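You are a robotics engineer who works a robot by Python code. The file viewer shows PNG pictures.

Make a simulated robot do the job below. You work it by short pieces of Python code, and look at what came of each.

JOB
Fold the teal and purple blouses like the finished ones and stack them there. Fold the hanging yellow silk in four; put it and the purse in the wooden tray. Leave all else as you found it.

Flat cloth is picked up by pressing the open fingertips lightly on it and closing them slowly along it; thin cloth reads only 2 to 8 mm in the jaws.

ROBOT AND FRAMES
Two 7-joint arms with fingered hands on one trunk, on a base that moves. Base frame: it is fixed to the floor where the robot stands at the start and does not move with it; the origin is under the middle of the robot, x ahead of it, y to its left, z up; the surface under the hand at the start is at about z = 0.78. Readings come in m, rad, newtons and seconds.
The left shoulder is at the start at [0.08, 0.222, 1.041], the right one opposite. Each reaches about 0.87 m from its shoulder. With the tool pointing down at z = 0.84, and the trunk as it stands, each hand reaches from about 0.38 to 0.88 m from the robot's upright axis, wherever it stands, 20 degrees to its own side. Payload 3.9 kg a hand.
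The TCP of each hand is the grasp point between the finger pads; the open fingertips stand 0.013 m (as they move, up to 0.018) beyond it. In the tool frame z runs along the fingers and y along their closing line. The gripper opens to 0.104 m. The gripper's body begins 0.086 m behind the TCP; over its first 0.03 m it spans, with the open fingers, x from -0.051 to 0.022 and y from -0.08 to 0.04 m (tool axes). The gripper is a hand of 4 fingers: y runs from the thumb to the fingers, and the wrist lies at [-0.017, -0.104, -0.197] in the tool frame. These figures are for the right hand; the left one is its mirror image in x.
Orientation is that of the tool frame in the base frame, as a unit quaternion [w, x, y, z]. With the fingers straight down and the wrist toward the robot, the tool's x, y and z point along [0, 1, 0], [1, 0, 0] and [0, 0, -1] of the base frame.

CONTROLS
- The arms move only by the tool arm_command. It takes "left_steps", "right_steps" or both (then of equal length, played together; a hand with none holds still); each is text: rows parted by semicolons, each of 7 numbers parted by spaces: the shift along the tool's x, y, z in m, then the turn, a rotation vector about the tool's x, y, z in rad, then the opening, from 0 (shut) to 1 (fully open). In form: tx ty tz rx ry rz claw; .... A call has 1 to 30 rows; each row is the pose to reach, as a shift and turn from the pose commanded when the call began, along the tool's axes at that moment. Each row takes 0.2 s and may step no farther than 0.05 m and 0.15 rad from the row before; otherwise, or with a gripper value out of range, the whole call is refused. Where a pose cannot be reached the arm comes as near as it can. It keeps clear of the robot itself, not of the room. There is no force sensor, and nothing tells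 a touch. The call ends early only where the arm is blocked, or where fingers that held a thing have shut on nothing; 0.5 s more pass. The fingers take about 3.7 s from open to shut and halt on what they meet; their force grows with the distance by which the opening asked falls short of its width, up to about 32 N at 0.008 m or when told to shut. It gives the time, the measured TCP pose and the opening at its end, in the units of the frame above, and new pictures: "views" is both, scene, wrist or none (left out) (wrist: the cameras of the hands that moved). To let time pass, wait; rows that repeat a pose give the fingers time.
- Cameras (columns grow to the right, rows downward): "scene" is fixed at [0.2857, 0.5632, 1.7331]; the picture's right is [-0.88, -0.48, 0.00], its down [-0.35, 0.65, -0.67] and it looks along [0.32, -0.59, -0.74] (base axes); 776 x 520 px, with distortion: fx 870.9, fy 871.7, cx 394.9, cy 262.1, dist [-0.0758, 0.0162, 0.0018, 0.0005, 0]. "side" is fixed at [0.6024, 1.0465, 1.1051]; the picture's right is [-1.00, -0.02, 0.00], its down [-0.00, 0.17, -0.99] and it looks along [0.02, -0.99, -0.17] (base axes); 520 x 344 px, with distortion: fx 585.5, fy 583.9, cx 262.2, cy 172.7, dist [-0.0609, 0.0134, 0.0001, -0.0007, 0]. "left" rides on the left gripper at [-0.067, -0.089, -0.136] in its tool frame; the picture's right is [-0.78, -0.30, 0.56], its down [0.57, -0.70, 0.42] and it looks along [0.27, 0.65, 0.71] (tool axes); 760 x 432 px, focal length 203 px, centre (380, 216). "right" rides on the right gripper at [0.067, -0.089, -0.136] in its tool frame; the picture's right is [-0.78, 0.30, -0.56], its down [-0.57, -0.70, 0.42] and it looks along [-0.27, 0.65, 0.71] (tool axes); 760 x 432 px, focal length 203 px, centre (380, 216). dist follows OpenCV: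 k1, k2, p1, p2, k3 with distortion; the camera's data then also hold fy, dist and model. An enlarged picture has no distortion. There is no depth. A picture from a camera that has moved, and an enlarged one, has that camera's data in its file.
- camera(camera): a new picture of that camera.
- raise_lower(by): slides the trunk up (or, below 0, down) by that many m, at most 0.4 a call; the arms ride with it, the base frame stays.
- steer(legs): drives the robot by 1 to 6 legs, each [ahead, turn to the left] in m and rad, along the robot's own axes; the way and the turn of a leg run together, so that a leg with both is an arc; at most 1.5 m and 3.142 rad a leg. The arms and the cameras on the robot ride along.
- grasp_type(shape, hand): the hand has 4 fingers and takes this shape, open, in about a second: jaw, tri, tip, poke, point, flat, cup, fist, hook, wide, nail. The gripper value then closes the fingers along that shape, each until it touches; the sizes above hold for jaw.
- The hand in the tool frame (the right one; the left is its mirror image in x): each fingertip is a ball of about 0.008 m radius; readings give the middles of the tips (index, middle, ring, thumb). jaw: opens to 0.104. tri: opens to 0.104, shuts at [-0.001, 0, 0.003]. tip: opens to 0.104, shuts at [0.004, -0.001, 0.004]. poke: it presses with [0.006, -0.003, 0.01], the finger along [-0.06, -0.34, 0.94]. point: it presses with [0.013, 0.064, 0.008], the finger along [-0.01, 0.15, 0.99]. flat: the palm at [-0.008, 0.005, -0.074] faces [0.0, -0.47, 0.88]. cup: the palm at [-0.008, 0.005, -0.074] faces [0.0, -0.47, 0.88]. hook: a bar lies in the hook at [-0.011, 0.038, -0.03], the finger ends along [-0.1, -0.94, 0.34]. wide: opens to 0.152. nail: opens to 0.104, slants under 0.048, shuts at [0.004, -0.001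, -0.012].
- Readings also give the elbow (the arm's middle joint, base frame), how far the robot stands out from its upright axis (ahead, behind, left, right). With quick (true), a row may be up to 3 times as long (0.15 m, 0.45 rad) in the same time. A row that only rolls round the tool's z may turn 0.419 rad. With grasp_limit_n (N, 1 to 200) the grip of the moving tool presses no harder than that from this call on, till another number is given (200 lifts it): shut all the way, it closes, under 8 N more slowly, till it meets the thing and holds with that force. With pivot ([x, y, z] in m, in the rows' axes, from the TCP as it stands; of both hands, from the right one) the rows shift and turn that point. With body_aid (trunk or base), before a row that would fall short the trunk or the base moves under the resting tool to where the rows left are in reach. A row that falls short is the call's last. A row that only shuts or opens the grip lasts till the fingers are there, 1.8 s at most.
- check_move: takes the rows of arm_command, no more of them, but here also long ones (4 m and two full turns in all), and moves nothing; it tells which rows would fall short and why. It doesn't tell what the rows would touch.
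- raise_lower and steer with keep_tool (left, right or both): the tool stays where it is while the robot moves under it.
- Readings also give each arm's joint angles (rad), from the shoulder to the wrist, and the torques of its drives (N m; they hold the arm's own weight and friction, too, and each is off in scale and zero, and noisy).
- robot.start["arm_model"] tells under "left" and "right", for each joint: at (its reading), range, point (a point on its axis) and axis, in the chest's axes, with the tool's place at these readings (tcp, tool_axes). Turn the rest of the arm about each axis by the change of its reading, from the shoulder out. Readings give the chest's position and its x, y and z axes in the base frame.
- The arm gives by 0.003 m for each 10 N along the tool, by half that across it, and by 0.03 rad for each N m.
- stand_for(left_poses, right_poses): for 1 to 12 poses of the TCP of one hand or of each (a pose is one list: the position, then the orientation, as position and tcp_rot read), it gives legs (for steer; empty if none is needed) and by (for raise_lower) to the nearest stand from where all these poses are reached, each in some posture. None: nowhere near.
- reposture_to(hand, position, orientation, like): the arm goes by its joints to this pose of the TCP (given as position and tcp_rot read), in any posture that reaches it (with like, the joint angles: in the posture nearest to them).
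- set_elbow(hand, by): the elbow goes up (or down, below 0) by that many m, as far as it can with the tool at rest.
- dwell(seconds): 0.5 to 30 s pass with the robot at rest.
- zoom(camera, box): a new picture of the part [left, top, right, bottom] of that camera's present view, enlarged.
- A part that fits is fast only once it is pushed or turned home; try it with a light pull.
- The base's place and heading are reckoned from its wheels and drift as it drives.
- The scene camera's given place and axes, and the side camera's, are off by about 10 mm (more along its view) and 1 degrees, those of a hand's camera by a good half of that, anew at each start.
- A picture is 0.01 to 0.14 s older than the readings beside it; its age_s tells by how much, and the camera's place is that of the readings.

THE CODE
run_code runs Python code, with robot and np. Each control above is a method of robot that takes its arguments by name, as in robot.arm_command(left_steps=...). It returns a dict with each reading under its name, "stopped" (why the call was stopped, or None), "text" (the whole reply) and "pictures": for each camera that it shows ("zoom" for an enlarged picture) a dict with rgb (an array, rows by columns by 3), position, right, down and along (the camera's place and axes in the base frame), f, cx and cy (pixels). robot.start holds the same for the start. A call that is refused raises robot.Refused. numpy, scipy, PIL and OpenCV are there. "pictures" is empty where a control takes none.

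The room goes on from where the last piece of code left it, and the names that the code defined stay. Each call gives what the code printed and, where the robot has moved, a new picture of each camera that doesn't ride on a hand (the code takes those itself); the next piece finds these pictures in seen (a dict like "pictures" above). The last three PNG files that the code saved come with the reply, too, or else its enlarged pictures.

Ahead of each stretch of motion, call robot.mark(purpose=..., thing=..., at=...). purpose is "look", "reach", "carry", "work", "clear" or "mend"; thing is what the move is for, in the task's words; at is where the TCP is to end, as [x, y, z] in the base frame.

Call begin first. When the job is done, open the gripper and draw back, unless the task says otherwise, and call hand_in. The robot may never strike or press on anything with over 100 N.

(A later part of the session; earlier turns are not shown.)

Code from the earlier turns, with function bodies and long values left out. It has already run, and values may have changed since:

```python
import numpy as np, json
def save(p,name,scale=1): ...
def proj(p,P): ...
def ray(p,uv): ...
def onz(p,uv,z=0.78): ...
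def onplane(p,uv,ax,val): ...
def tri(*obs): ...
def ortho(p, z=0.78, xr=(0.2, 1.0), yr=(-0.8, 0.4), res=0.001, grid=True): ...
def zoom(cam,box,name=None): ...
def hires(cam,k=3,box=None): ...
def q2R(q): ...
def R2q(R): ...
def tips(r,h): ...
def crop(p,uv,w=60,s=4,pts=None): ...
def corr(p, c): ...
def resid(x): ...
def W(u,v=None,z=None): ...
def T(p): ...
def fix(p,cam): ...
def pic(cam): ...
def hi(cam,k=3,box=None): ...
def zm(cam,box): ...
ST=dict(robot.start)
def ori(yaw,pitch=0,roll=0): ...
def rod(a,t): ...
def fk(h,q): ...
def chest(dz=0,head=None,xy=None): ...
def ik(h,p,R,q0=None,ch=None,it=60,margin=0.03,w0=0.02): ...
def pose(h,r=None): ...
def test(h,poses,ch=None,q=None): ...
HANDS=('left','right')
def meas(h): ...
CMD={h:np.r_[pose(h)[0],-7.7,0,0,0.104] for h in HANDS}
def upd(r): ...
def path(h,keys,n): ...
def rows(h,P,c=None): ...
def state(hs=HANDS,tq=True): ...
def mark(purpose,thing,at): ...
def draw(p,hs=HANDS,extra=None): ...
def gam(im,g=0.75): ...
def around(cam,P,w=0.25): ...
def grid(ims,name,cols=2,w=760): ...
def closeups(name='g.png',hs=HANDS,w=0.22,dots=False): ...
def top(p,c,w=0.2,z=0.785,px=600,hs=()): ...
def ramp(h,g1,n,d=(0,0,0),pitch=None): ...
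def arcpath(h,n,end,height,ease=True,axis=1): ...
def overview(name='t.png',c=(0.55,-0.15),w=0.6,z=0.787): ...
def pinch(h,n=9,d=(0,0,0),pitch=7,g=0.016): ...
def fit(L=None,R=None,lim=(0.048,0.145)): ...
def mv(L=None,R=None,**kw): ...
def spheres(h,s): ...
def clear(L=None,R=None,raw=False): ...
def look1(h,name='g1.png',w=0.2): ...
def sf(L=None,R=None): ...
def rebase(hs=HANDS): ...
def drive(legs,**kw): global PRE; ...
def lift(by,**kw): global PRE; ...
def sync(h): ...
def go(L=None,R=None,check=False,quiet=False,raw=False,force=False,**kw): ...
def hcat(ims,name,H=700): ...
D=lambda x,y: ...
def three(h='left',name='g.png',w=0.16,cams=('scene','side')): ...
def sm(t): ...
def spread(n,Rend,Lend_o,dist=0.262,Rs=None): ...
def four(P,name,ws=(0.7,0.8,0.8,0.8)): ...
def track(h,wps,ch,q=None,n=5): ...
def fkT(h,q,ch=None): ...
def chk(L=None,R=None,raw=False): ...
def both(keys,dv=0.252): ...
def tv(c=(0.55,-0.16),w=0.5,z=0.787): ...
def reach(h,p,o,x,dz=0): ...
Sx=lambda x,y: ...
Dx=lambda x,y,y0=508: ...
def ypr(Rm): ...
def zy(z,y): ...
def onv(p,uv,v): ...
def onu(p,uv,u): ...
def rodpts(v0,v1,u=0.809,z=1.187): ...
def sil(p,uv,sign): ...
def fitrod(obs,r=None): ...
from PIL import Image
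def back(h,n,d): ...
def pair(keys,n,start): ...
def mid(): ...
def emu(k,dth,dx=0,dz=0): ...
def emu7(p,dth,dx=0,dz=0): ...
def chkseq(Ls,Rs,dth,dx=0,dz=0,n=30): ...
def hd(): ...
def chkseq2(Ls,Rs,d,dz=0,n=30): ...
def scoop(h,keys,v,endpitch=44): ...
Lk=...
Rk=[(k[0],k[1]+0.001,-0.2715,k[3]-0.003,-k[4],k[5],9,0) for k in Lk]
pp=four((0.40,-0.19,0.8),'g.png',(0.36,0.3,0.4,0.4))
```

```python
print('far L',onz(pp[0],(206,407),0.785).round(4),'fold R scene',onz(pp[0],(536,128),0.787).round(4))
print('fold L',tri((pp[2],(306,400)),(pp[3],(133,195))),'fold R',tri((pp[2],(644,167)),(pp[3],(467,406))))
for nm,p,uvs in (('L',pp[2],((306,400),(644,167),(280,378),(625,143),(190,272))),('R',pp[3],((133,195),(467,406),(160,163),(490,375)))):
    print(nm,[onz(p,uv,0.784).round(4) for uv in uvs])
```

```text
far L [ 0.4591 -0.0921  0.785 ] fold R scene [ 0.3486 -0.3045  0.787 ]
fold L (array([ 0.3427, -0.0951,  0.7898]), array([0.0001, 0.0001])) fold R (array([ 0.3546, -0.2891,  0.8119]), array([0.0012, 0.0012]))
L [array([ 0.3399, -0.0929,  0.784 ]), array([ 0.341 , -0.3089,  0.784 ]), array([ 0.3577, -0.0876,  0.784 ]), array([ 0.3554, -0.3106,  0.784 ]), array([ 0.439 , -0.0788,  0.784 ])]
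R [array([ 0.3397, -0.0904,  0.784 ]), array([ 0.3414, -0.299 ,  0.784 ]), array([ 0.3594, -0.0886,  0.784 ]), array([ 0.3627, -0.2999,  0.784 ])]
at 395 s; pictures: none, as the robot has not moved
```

```python
Lk=[(0.8,0.40,-0.134,0.852,-4,-28,-9,0),(1.8,0.338,-0.134,0.876,-5,-20,-9,0),(2.2,0.338,-0.134,0.872,-5,-20,-9,0),(3.0,0.385,-0.134,0.852,-4,-27,-9,0),(4.0,0.418,-0.134,0.811,-3,-33,-9,0)]
Rk=[(k[0],k[1]+0.002,-0.2705,k[3]-0.002,-k[4],k[5],9,0) for k in Lk]
print(chk(Lk,Rk)[:300]); clear(Lk,Rk)
mark('work','yellow silk',Rk[-1][1:4])
go(Lk,Rk)
pp=four((0.39,-0.19,0.8),'g.png',(0.36,0.3,0.4,0.4))
```

```text
every row is in reach
hand-hand clearance mm [12, 12, 13, 13, 14, 15, 16, 16, 17, 17, 17, 16, 15, 14, 13, 13, 12, 12, 11, 11]
l pos [ 0.4202 -0.1344  0.8101] ypr [ -2.98236776 -33.10066464  -9.01381368] gap 0.0 err [ 2.2 -0.4 -0.9] [ 0.  -0.1 -0. ] tipz [0.8047 0.8023 0.806  0.8113]
   q [ 0.23  0.22 -0.38  1.87  0.33 -1.81  1.05] tq [13.75, -0.97, 0.25, 5.38, -1.09, 0.45, -0.14] elb [0.23 0.17 0.92]
r pos [ 0.421  -0.2722  0.8066] ypr [  3.07557194 -32.98162626   8.63235685] gap 0.0051 err [ 1.  -1.7 -2.4] [ 0.1  0.  -0.4] tipz [0.7988 0.7972 0.7999 0.808 ]
   q [ 1.64  0.41 -1.99  1.23  2.11 -0.84  0.28] tq [19.09, 5.82, 4.39, -2.02, -0.84, 0.27, -0.03] elb [ 0.15 -0.36  1.22]
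at 400 s; pictures: scene, side, g.png
```

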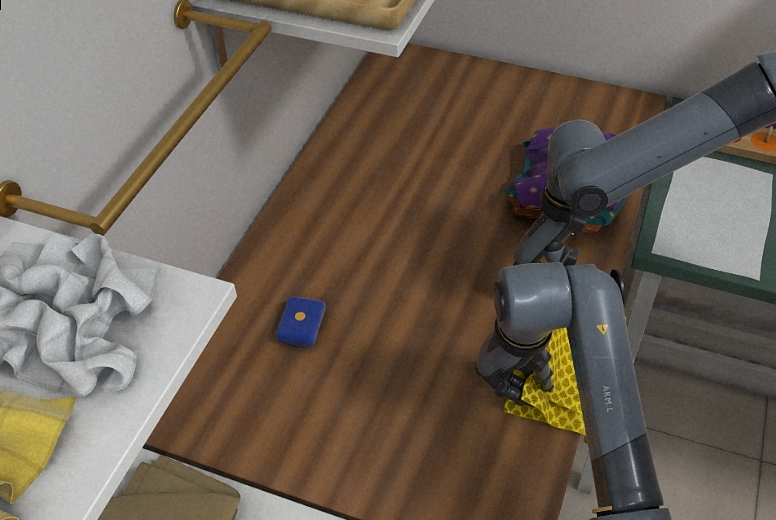

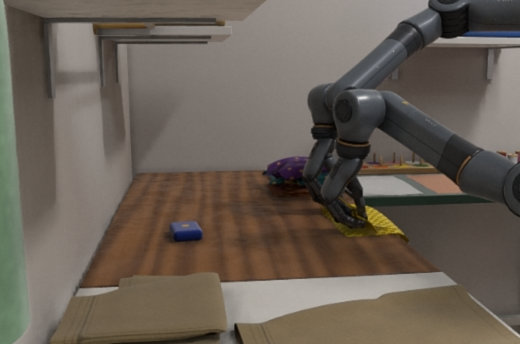

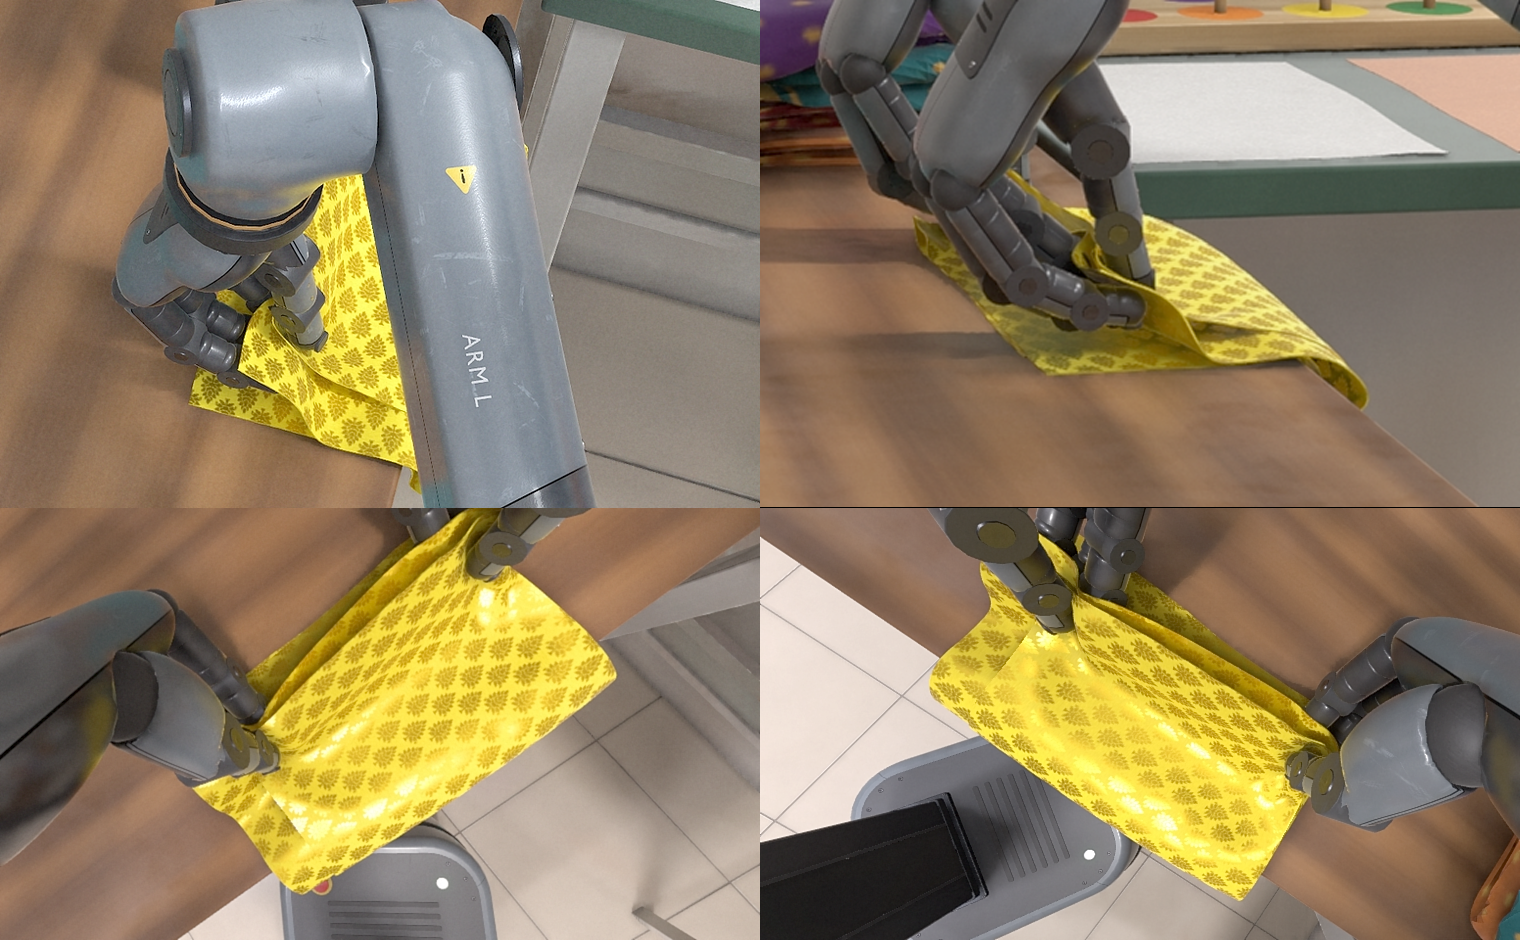

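```python
print('far L',onz(pp[0],(190,404),0.785).round(4))
Lk=[(0.6,0.424,-0.134,0.813,-3,-30,-9,0.014),(1.4,0.452,-0.134,0.818,-4,-18,-9,0.03),(2.2,0.455,-0.134,0.85,-5,-2,-9,0.045),(3.6,0.35,-0.134,0.845,-7,30,-8.5,0.06),(4.8,0.336,-0.1345,0.783,-7,48,-8.5,0.064)]
Rk=[(k[0],k[1]+0.001,-0.2705,k[3]-0.001,-k[4],k[5],-k[6],k[7]) for k in Lk]
print(chk(Lk,Rk)[:300]); clear(Lk,Rk)
```

```text
far L [ 0.4564 -0.0915  0.785 ]
every row is in reach
hand-hand clearance mm [11, 12, 12, 13, 13, 14, 15, 16, 17, 18, 19, 19, 20, 20, 20, 20, 19, 18, 16, 14, 11, 9, 8, 7]
at 400 s; pictures: scene, side
```

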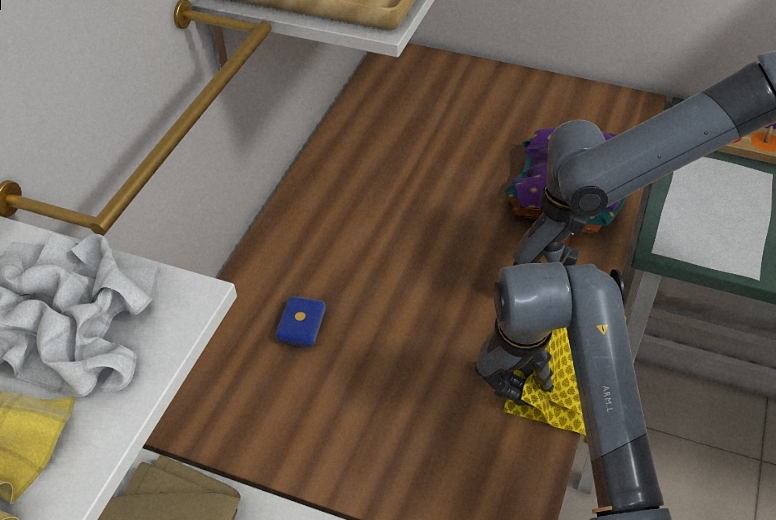

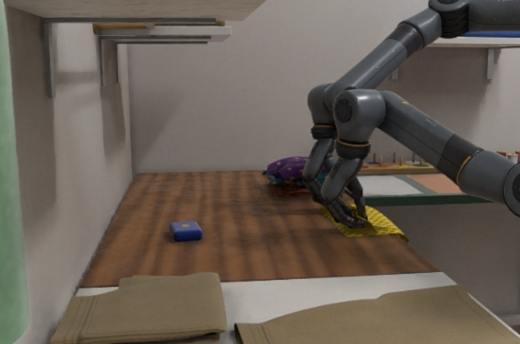

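```python
mark('clear','yellow silk',Rk[3][1:4])
go(Lk[:4],Rk[:4])
pp=four((0.39,-0.19,0.785),'g.png',(0.36,0.3,0.4,0.4))
```

```text
l pos [ 0.3511 -0.1339  0.8442] ypr [-7.00694764 30.10859747 -8.66641274] gap 0.0581 err [ 1.1  0.1 -0.8] [-0.   0.1 -0.2] tipz [0.861  0.857  0.8573 0.8222]
   q [-0.06  0.41 -1.07  2.01 -1.03 -1.5   1.64] tq [4.68, -1.98, 0.14, 5.49, -1.6, 0.25, -0.09] elb [0.17 0.26 0.91]
r pos [ 0.3519 -0.2714  0.842 ] ypr [ 6.73903205 29.86359885  8.32224262] gap 0.0597 err [ 0.9 -0.9 -2. ] [-0.3 -0.1 -0.2] tipz [0.8582 0.8562 0.8553 0.8203]
   q [ 1.89  0.62 -2.52  2.14  2.56  1.04 -0.28] tq [15.09, 4.34, 2.43, -0.23, -0.63, 0.96, 0.11] elb [ 0.11 -0.39  1.3 ]
at 404 s; pictures: scene, side, g.png
```

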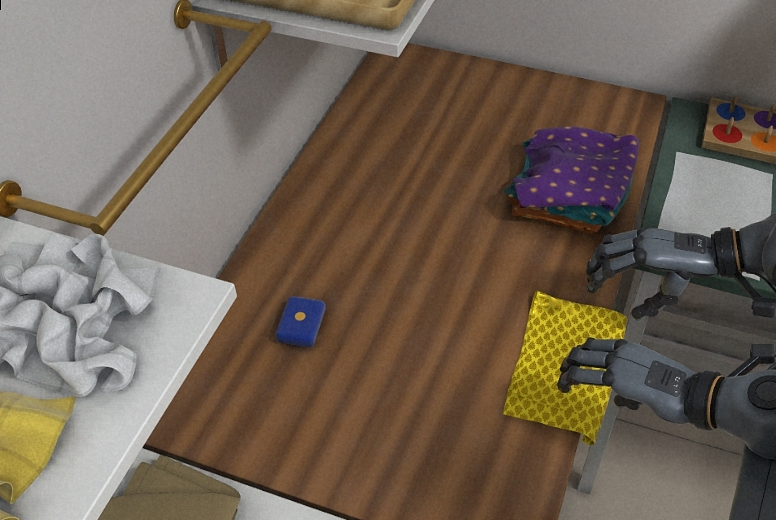

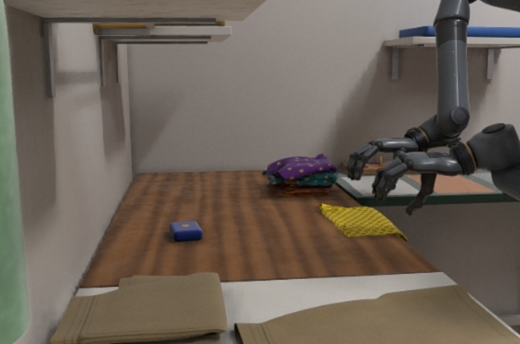

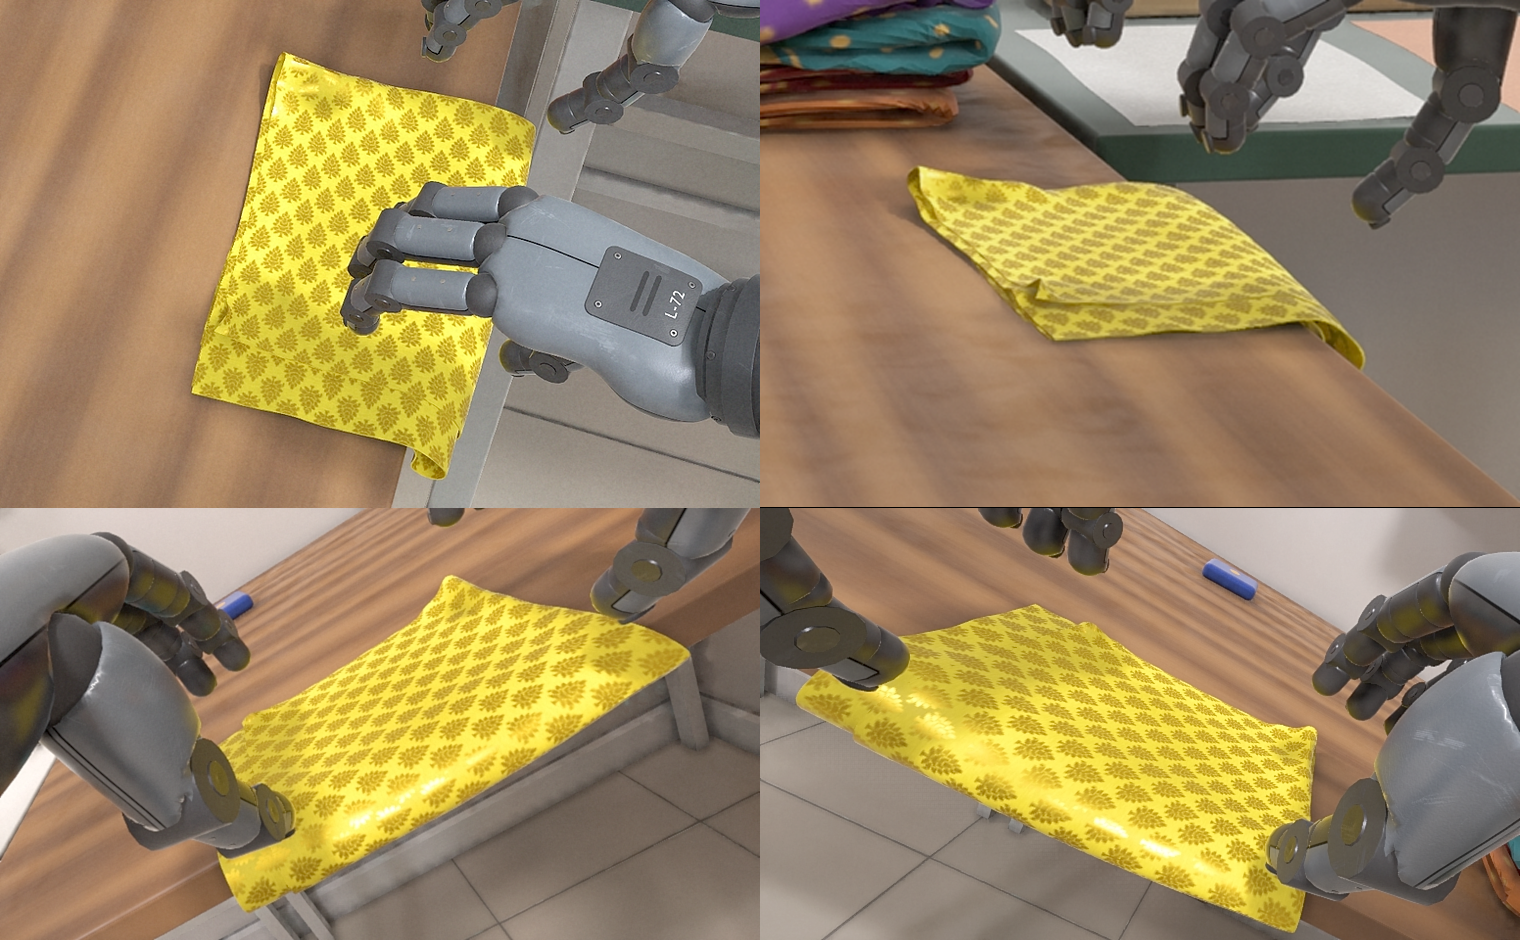

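```python
s=zm('scene',[170,0,450,187]); d=zm('side',[80,0,250,112]); pl=hi('left',2); pr=hi('right',2)
grid([gam(s['rgb']),gam(d['rgb']),gam(pic('left')['rgb']),gam(pic('right')['rgb'])],'g.png')
print(s['rgb'].shape,d['rgb'].shape)
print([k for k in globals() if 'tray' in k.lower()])
```

```text
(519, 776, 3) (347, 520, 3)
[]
at 404 s; pictures: g.png
```

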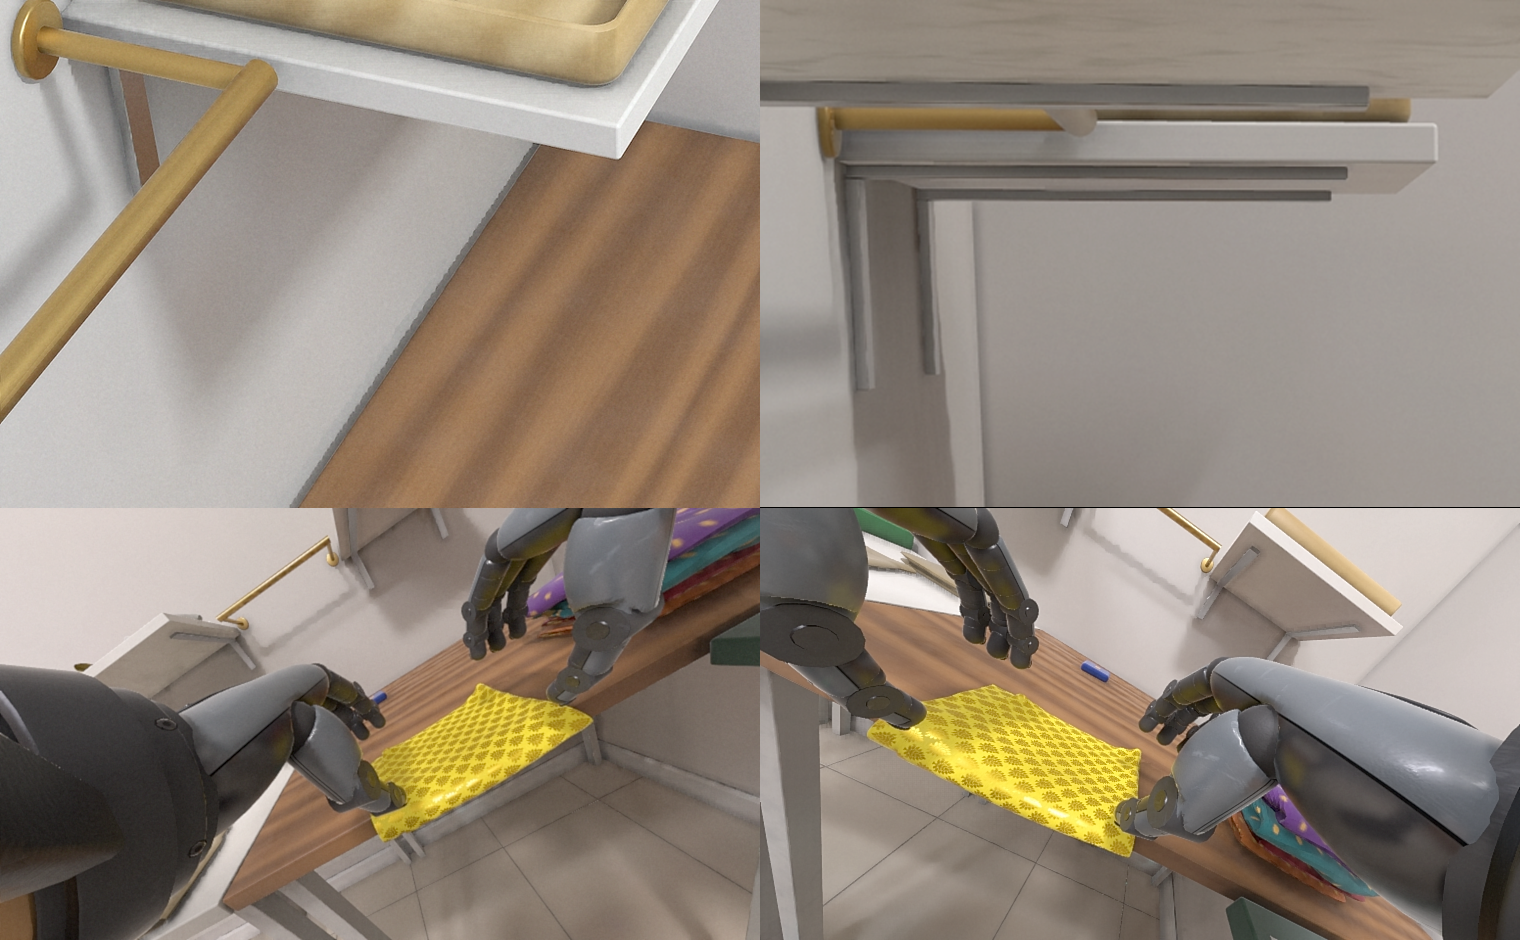

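```python
t1=zm('right',[430,0,690,148]); t2=zm('scene',[300,0,450,100])
Image.fromarray(gam(t1['rgb'])).resize((1520,864)).save('g.png'); Image.fromarray(gam(t2['rgb'])).save('g1.png')
k=776/760
print('shelf corner top',onz(s,(622*k,122*k),1.178),'tray base corner',onz(s,(600*k,84*k),1.178),onz(s,(400*k,48*k),1.178),onz(s,(190*k,8*k),1.178),onz(s,(650*k,25*k),1.178))
print(tri((s,(622*k,122*k)),(d,(677*520/760,123*520/760))))
```

```text
shelf corner top [ 0.65507912 -0.26301239  1.178     ] tray base corner [ 0.67381133 -0.2866543   1.178     ] [ 0.766344   -0.28441813  1.178     ] [ 0.86870054 -0.28360576  1.178     ] [ 0.66928163 -0.33736275  1.178     ]
(array([ 0.6547, -0.2618,  1.1789]), array([0.0001, 0.0001]))
at 404 s; pictures: g.png, g1.png
```

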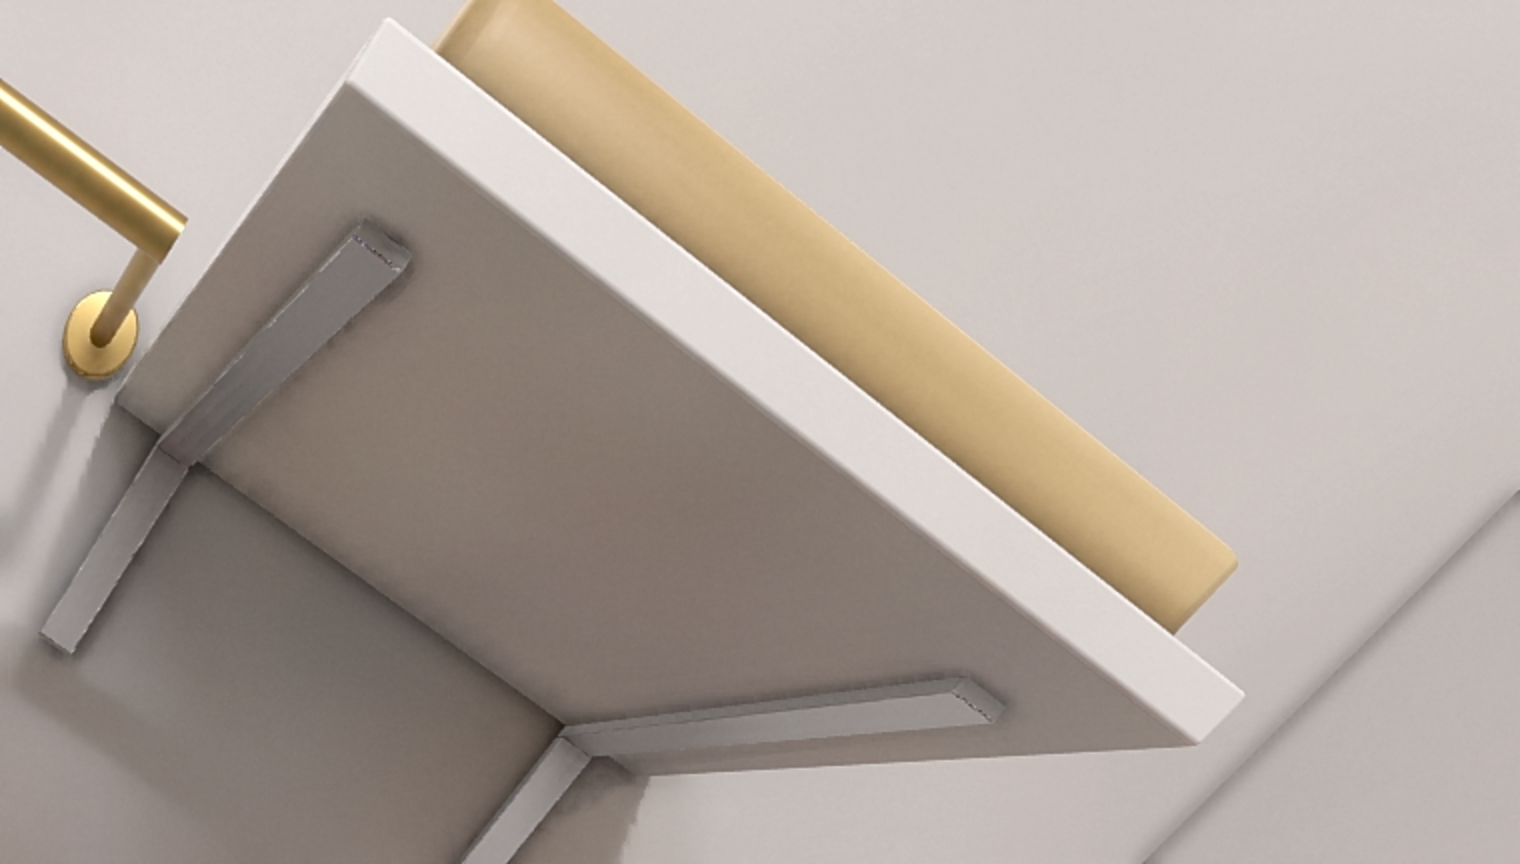

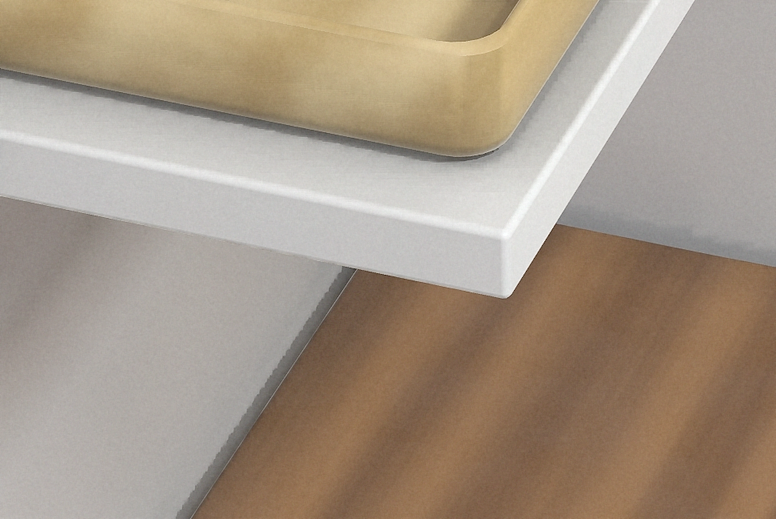

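```python
print(t1['rgb'].shape)
f=t1['rgb'].shape[1]/1520
for nm,uv,u in (('shelf L top',(388,20),0.655),('shelf L bot',(347,83),0.655),('shelf R top',(1243,692),0.655),('shelf R bot',(1197,742),0.655),('tray R top',(1236,562),0.672),('tray top mid',(900,278),0.669),('tray top L',(560,3),0.669),('tray L side',(440,45),0.675),('tray R low',(1175,630),0.675)):
    print(nm,onu(t1,(uv[0]*f,uv[1]*f),u))
print('back corner',onz(t1,(118*f,403*f),1.156),onz(t1,(640*f,775*f),1.156))
print('rim outer (v=-0.285)',onv(t2,(440,55),-0.285),onv(t2,(250,20),-0.285))
for z in (1.21,1.215,1.22): print(z,'inner rim',onz(t2,(450,42),z).round(4),onz(t2,(505,20),z).round(4),'outer',onz(t2,(515,30),z).round(4))
```

```text
(432, 760, 3)
shelf L top [ 0.655  -0.2598  1.1746]
shelf L bot [ 0.655  -0.2591  1.1589]
shelf R top [ 0.655  -0.5906  1.1718]
shelf R bot [ 0.655  -0.5914  1.156 ]
tray R top [ 0.672  -0.5714  1.2045]
tray top mid [ 0.669  -0.428   1.2063]
tray top L [ 0.669  -0.2994  1.2076]
tray L side [ 0.675  -0.2775  1.1888]
tray R low [ 0.675  -0.5745  1.1852]
back corner [ 0.91640182 -0.25923822  1.156     ] [ 0.92180625 -0.59167156  1.156     ]
rim outer (v=-0.285) [ 0.6801 -0.285   1.2027] [ 0.7253 -0.285   1.2025]
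1.21 inner rim [ 0.6755 -0.2796  1.21  ] [ 0.6672 -0.2918  1.21  ] outer [ 0.6638 -0.2887  1.21  ]
1.215 inner rim [ 0.6725 -0.2719  1.215 ] [ 0.6643 -0.284   1.215 ] outer [ 0.6609 -0.281   1.215 ]
1.22 inner rim [ 0.6695 -0.2643  1.22  ] [ 0.6614 -0.2763  1.22  ] outer [ 0.658  -0.2733  1.22  ]
at 404 s; pictures: none, as the robot has not moved
```

```python
def base_now():
    x,y,a=ST['robot x, y, heading']; return T([x,y,0])[:2],np.degrees(a)-7.7
def emuB(p,bxy,bh,dz):
    o,a=base_now(); d=np.radians(a-bh); w=np.array(p[:2])-np.array(bxy)
    w=np.array([[np.cos(d),-np.sin(d)],[np.sin(d),np.cos(d)]])@w+o
    return [w[0],w[1],p[2]-dz,p[3]+a-bh]+list(p[4:])
def chkP(Ls,Rs,n=30):
    out=[]
    for h,S in (('left',Ls),('right',Rs)):
        if S is None: out.append(None); continue
        P=np.array([CMD[h]]+list(S)); t=np.linspace(0,len(S),n+1)[1:]
        out.append(np.stack([np.interp(t,np.arange(len(P)),P[:,i]) for i in range(7)],1))
    return chk(out[0],out[1],raw=True)
print(base_now())
for bxy,bh,dz in (((0.13,-0.085),-32,0.12),((0.13,-0.085),-32,0.2),((0.15,-0.085),-27,0.15),((0.11,-0.07),-32,0.15)):
    Ls=[[0.34,-0.134,0.783,-7,48,-8.5,0.06],[0.345,-0.134,0.797,-7,44,-8.5,0],[0.42,-0.134,0.95,-7,25,-8.5,0]]
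    Rs=[[k[0],-0.271,k[2],7,k[4],8.5,k[6]] for k in Ls]
    TL=[[0.62,-0.40,1.36,-7,30,-8.5,0],[0.85,-0.408,1.31,-7,30,-8.5,0],[0.735,-0.408,1.207,-7,30,-8.5,0]]
    TR=[[k[0],k[1]-0.137,k[2],7,k[4],8.5,k[6]] for k in TL]
    print(bxy,bh,dz,chkP(Ls+[emuB(k,bxy,bh,dz) for k in TL],Rs+[emuB(k,bxy,bh,dz) for k in TR])[:330])
```

```text
(array([-0.05476216,  0.03232888]), np.float64(-32.10800207257307))
(0.13, -0.085) -32 0.12 right hand would fall short: row 25 (row 25: the arm is stretched; short by 0.008 m and 0.0 rad; another posture of the arm reaches the last pose; with body_aid the robot looks for a place from which the rows are in reach)
(0.13, -0.085) -32 0.2 every row is in reach
(0.15, -0.085) -27 0.15 every row is in reach
(0.11, -0.07) -32 0.15 right hand would fall short: row 25, 26 (row 25: the arm is stretched; short by 0.032 m and 0.0 rad; another posture of the arm reaches the last pose; with body_aid the robot looks for a place from which the rows are in reach)
at 404 s; pictures: scene, side
```

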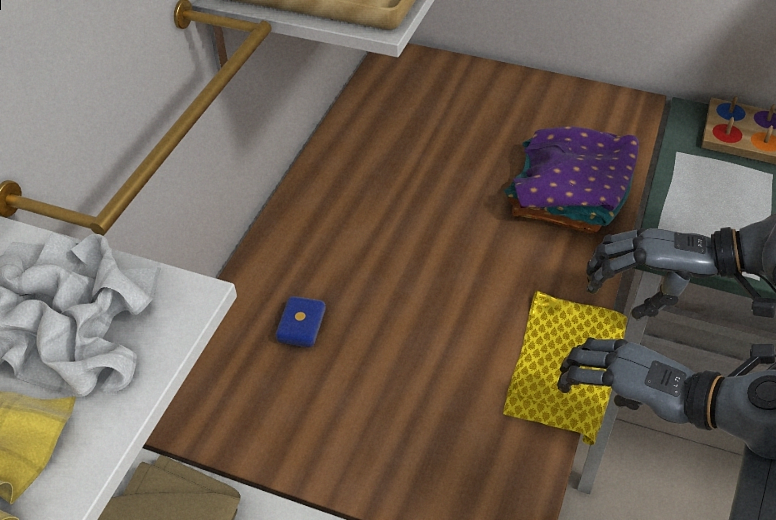

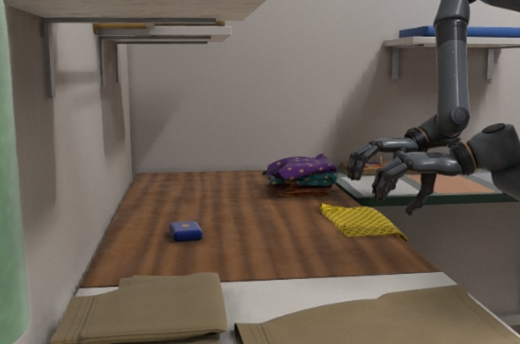

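```python
Lk=[(1.4,0.337,-0.1345,0.782,-7,48,-8.5,0.066)]
Rk=[(1.4,0.338,-0.2705,0.781,7,48,8.5,0.066)]
print(chk(Lk,Rk)[:300]); clear(Lk,Rk)
mark('reach','yellow silk',Rk[-1][1:4])
go(Lk,Rk)
pl=around('left',(0.345,-0.13,0.775),0.2); pr=around('right',(0.345,-0.27,0.775),0.2)
z2=around('right',(0.335,-0.115,0.765),0.12); z3=around('left',(0.335,-0.275,0.765),0.12)
grid([gam(p['rgb']) for p in (z2,z3,pl,pr)],'g.png')
z1=around('side',(0.34,-0.1,0.77),0.1); z4=around('scene',(0.34,-0.11,0.77),0.14); z5=around('scene',(0.34,-0.27,0.77),0.14)
grid([gam(p['rgb']) for p in (z1,z4,z5,z5)],'g1.png')
for h in HANDS: print(h,T(tips(ST,h)).round(4))
```

```text
every row is in reach
hand-hand clearance mm [17, 16, 14, 12, 9, 8, 7]
l pos [ 0.3387 -0.1353  0.7817] ypr [-7.06724159 48.06746041 -8.53889089] gap 0.0629 err [ 1.7 -0.8 -0.3] [-0.1  0.1 -0. ] tipz [0.8101 0.8071 0.8069 0.7502]
   q [-0.02  0.36 -1.18  1.6  -1.36 -1.56  2.04] tq [3.72, -2.85, 0.0, 5.1, -1.27, -0.35, -0.12] elb [0.17 0.25 0.91]
r pos [ 0.3388 -0.2725  0.7789] ypr [ 6.65907468 48.01875658  8.25167553] gap 0.0655 err [ 0.8 -2.  -2.1] [-0.3  0.  -0.2] tipz [0.8072 0.8045 0.8037 0.7463]
   q [ 1.3   0.78 -2.28  1.94  2.12  1.25 -0.48] tq [13.29, 3.93, 3.28, 1.36, -0.97, 0.91, 0.13] elb [ 0.05 -0.45  1.15]
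left [[ 0.3672 -0.1456  0.8101]
 [ 0.3694 -0.1243  0.8071]
 [ 0.3698 -0.1019  0.8069]
 [ 0.314  -0.137   0.7502]]
right [[ 0.3678 -0.2631  0.8072]
 [ 0.3709 -0.2838  0.8045]
 [ 0.3693 -0.3064  0.8037]
 [ 0.3132 -0.2713  0.7463]]
at 406 s; pictures: scene, side, g.png, g1.png
```

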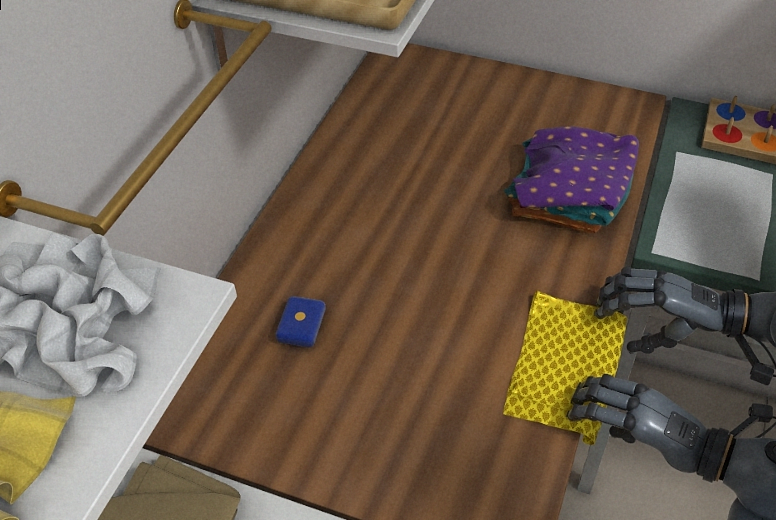

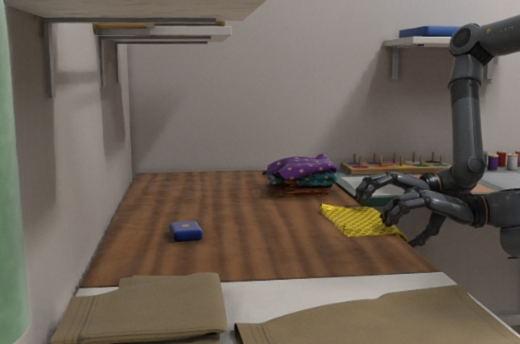

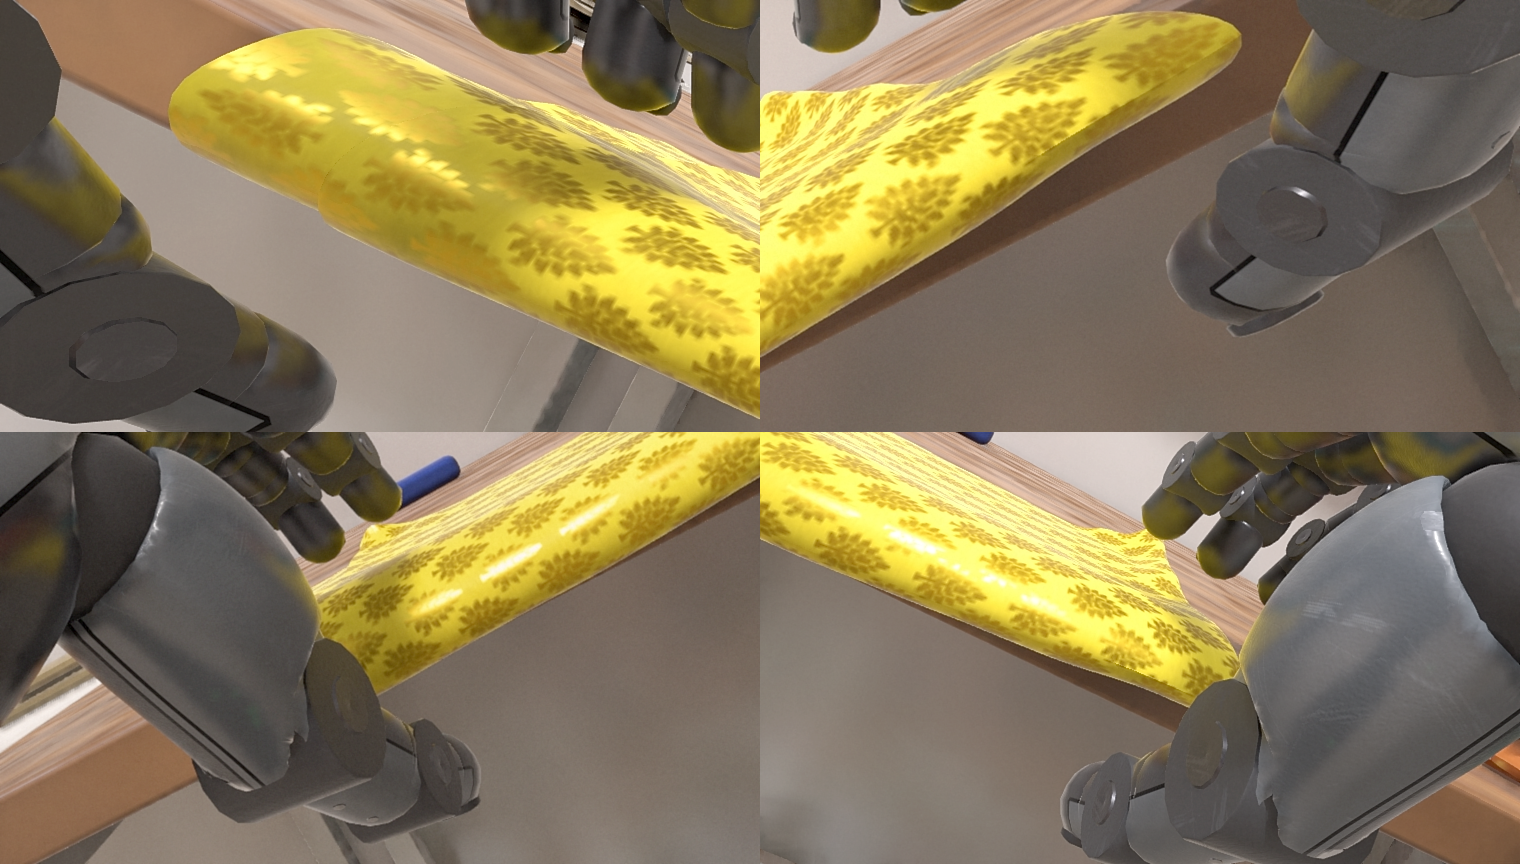

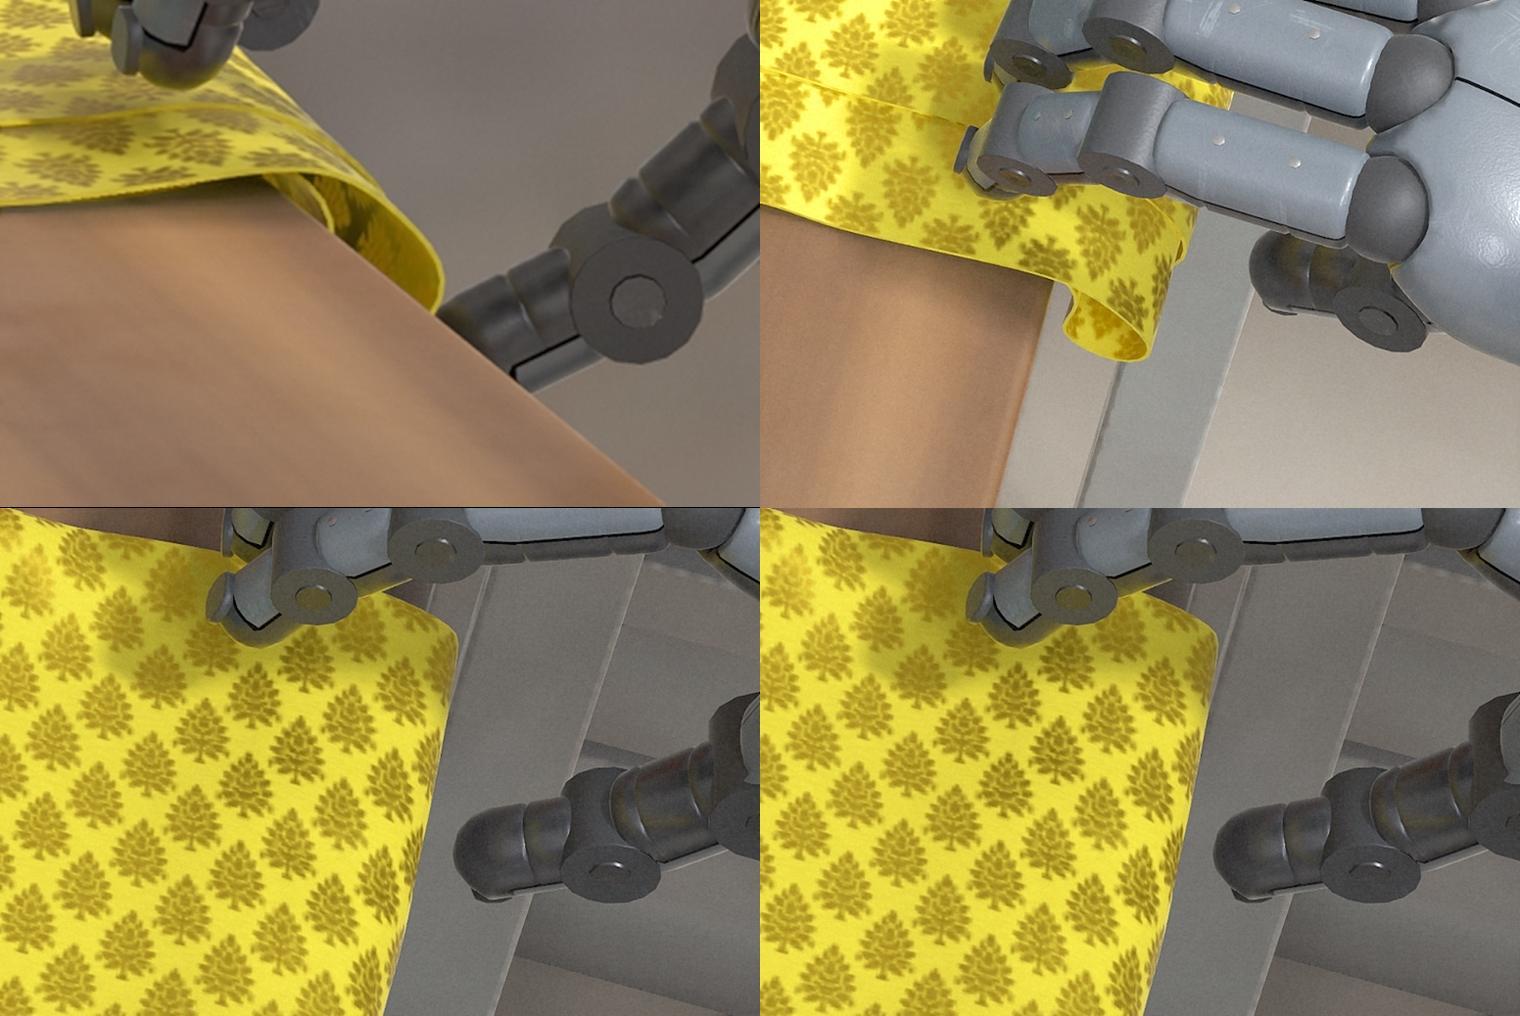

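```python
kr=[(2,0.324,0.749,0.806),(4,0.340,0.751,0.806),(8,0.340,0.761,0.804),(12,0.339,0.773,0.802),(15,0.3385,0.782,0.8005),(17,0.3385,0.7868,0.798)]
kl=[(a,b-0.001,c-0.002+0.005*a/17,d+0.002) for a,b,c,d in kr]
L=scoop('left',kl,-0.133); R=scoop('right',kr,-0.270)
go(L,R,raw=True,grasp_limit_n=20)
sd=around('side',(0.35,-0.15,0.79),0.16); sc=around('scene',(0.38,-0.19,0.785),0.35)
z2=around('right',pose('left')[0],0.12); z3=around('left',pose('right')[0],0.12)
grid([gam(p['rgb']) for p in (sd,sc,z2,z3)],'g.png')
for h in HANDS:
    t=T(tips(ST,h)); p,Rr=pose(h); print(h,((t-p)@Rr).round(4))
```

```text
l pos [ 0.3438 -0.1333  0.7976] ypr [-6.92805556 44.37476341 -8.63861249] gap 0.0 err [ 1.6 -0.3  0.6] [ 0.1  0.4 -0.1] tipz [0.7994 0.7968 0.7942 0.7884]
   q [-0.04  0.39 -1.15  1.7  -1.3  -1.52  1.96] tq [2.95, -2.29, -0.91, 4.06, -0.54, -0.23, -0.03] elb [0.17 0.26 0.91]
r pos [ 0.3445 -0.2718  0.7926] ypr [ 6.61436557 43.94794883  8.30224374] gap 0.0027 err [ 0.7 -1.8 -1.9] [-0.4 -0.1 -0.2] tipz [0.7968 0.7918 0.7893 0.7874]
   q [ 1.31  0.87 -2.2   2.    2.17  1.1  -0.54] tq [13.5, 4.09, 3.68, 1.36, -0.82, 1.0, 0.03] elb [ 0.03 -0.46  1.16]
left [[-0.0064  0.0065  0.0052]
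 [ 0.0105  0.006   0.0048]
 [ 0.0292  0.002   0.0005]
 [ 0.0005 -0.0096  0.0035]]
right [[ 0.0071  0.0077  0.003 ]
 [-0.0112  0.0041  0.0028]
 [-0.0297  0.0018  0.0004]
 [ 0.0006 -0.0069  0.0008]]
at 410 s; pictures: scene, side, g.png
```

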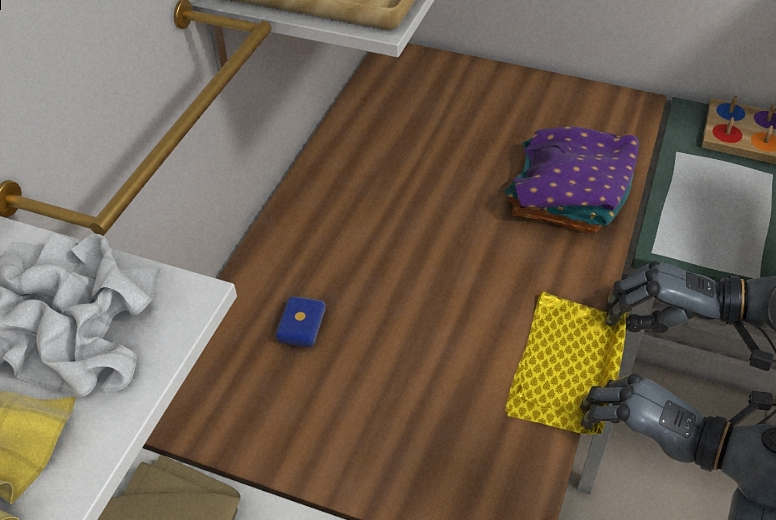

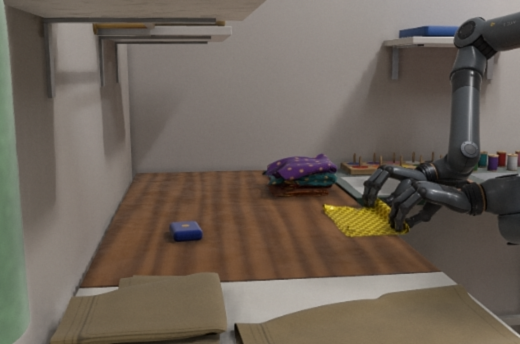

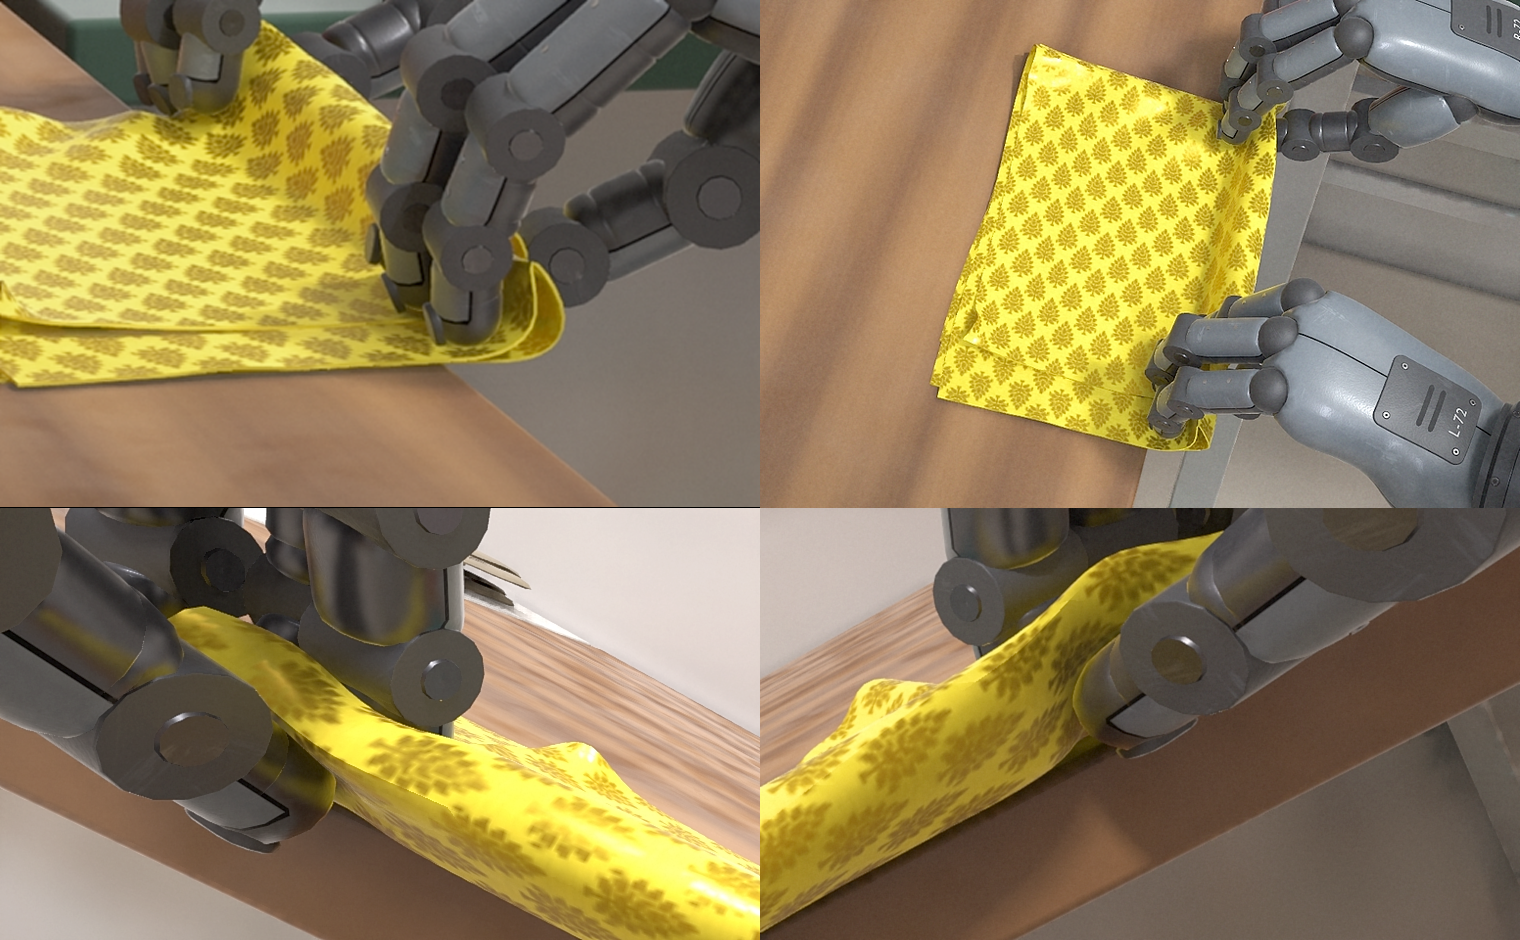

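```python
Lk=[(1.2,0.372,-0.133,0.862,-7,36,-8.5,0),(2.4,0.43,-0.14,0.955,-7,27,-8.5,0),(4.6,0.54,-0.20,1.15,-7,25,-8.5,0)]
Rk=[(k[0],k[1]+0.001,k[2]-0.137,k[3]-0.002,7,k[5],8.5,0) for k in Lk]
print(chk(Lk,Rk)[:300]); clear(Lk,Rk)
mark('carry','yellow silk',(0.737,-0.545,1.207))
go(Lk,Rk)
pp=four((0.55,-0.27,1.10),'g.png',(0.45,0.45,0.5,0.5))
Image.fromarray(np.vstack([gam(pic('left')['rgb']),gam(pic('right')['rgb'])])).save('g1.png')
```

```text
every row is in reach
hand-hand clearance mm [11, 12, 13, 14, 15, 15, 16, 17, 18, 19, 19, 20, 20, 20, 20, 20, 20, 20, 20, 20, 20, 20, 20]
l pos [ 0.5418 -0.2002  1.1494] ypr [-7.04976977 25.4410439  -8.54736038] gap 0.0 err [ 1.8 -0.2 -0.6] [-0.   0.4 -0. ] tipz [1.1484 1.1464 1.1448 1.1421]
   q [ 0.79  0.21 -0.44  1.91 -0.33 -1.81  0.95] tq [17.53, 0.28, 0.89, 3.62, -1.29, 1.1, -0.01] elb [0.33 0.07 1.01]
r pos [ 0.5426 -0.3375  1.1451] ypr [ 6.87614828 24.89639662  8.24151341] gap 0.0027 err [ 1.6 -0.5 -2.9] [-0.1 -0.1 -0.3] tipz [1.1466 1.1427 1.1412 1.1416]
   q [ 2.26  0.84 -2.2   1.6   2.52 -0.07  0.02] tq [18.04, 4.56, 4.27, -3.99, -0.81, 1.19, 0.06] elb [ 0.04 -0.37  1.4 ]
at 416 s; pictures: scene, side, g.png, g1.png
```

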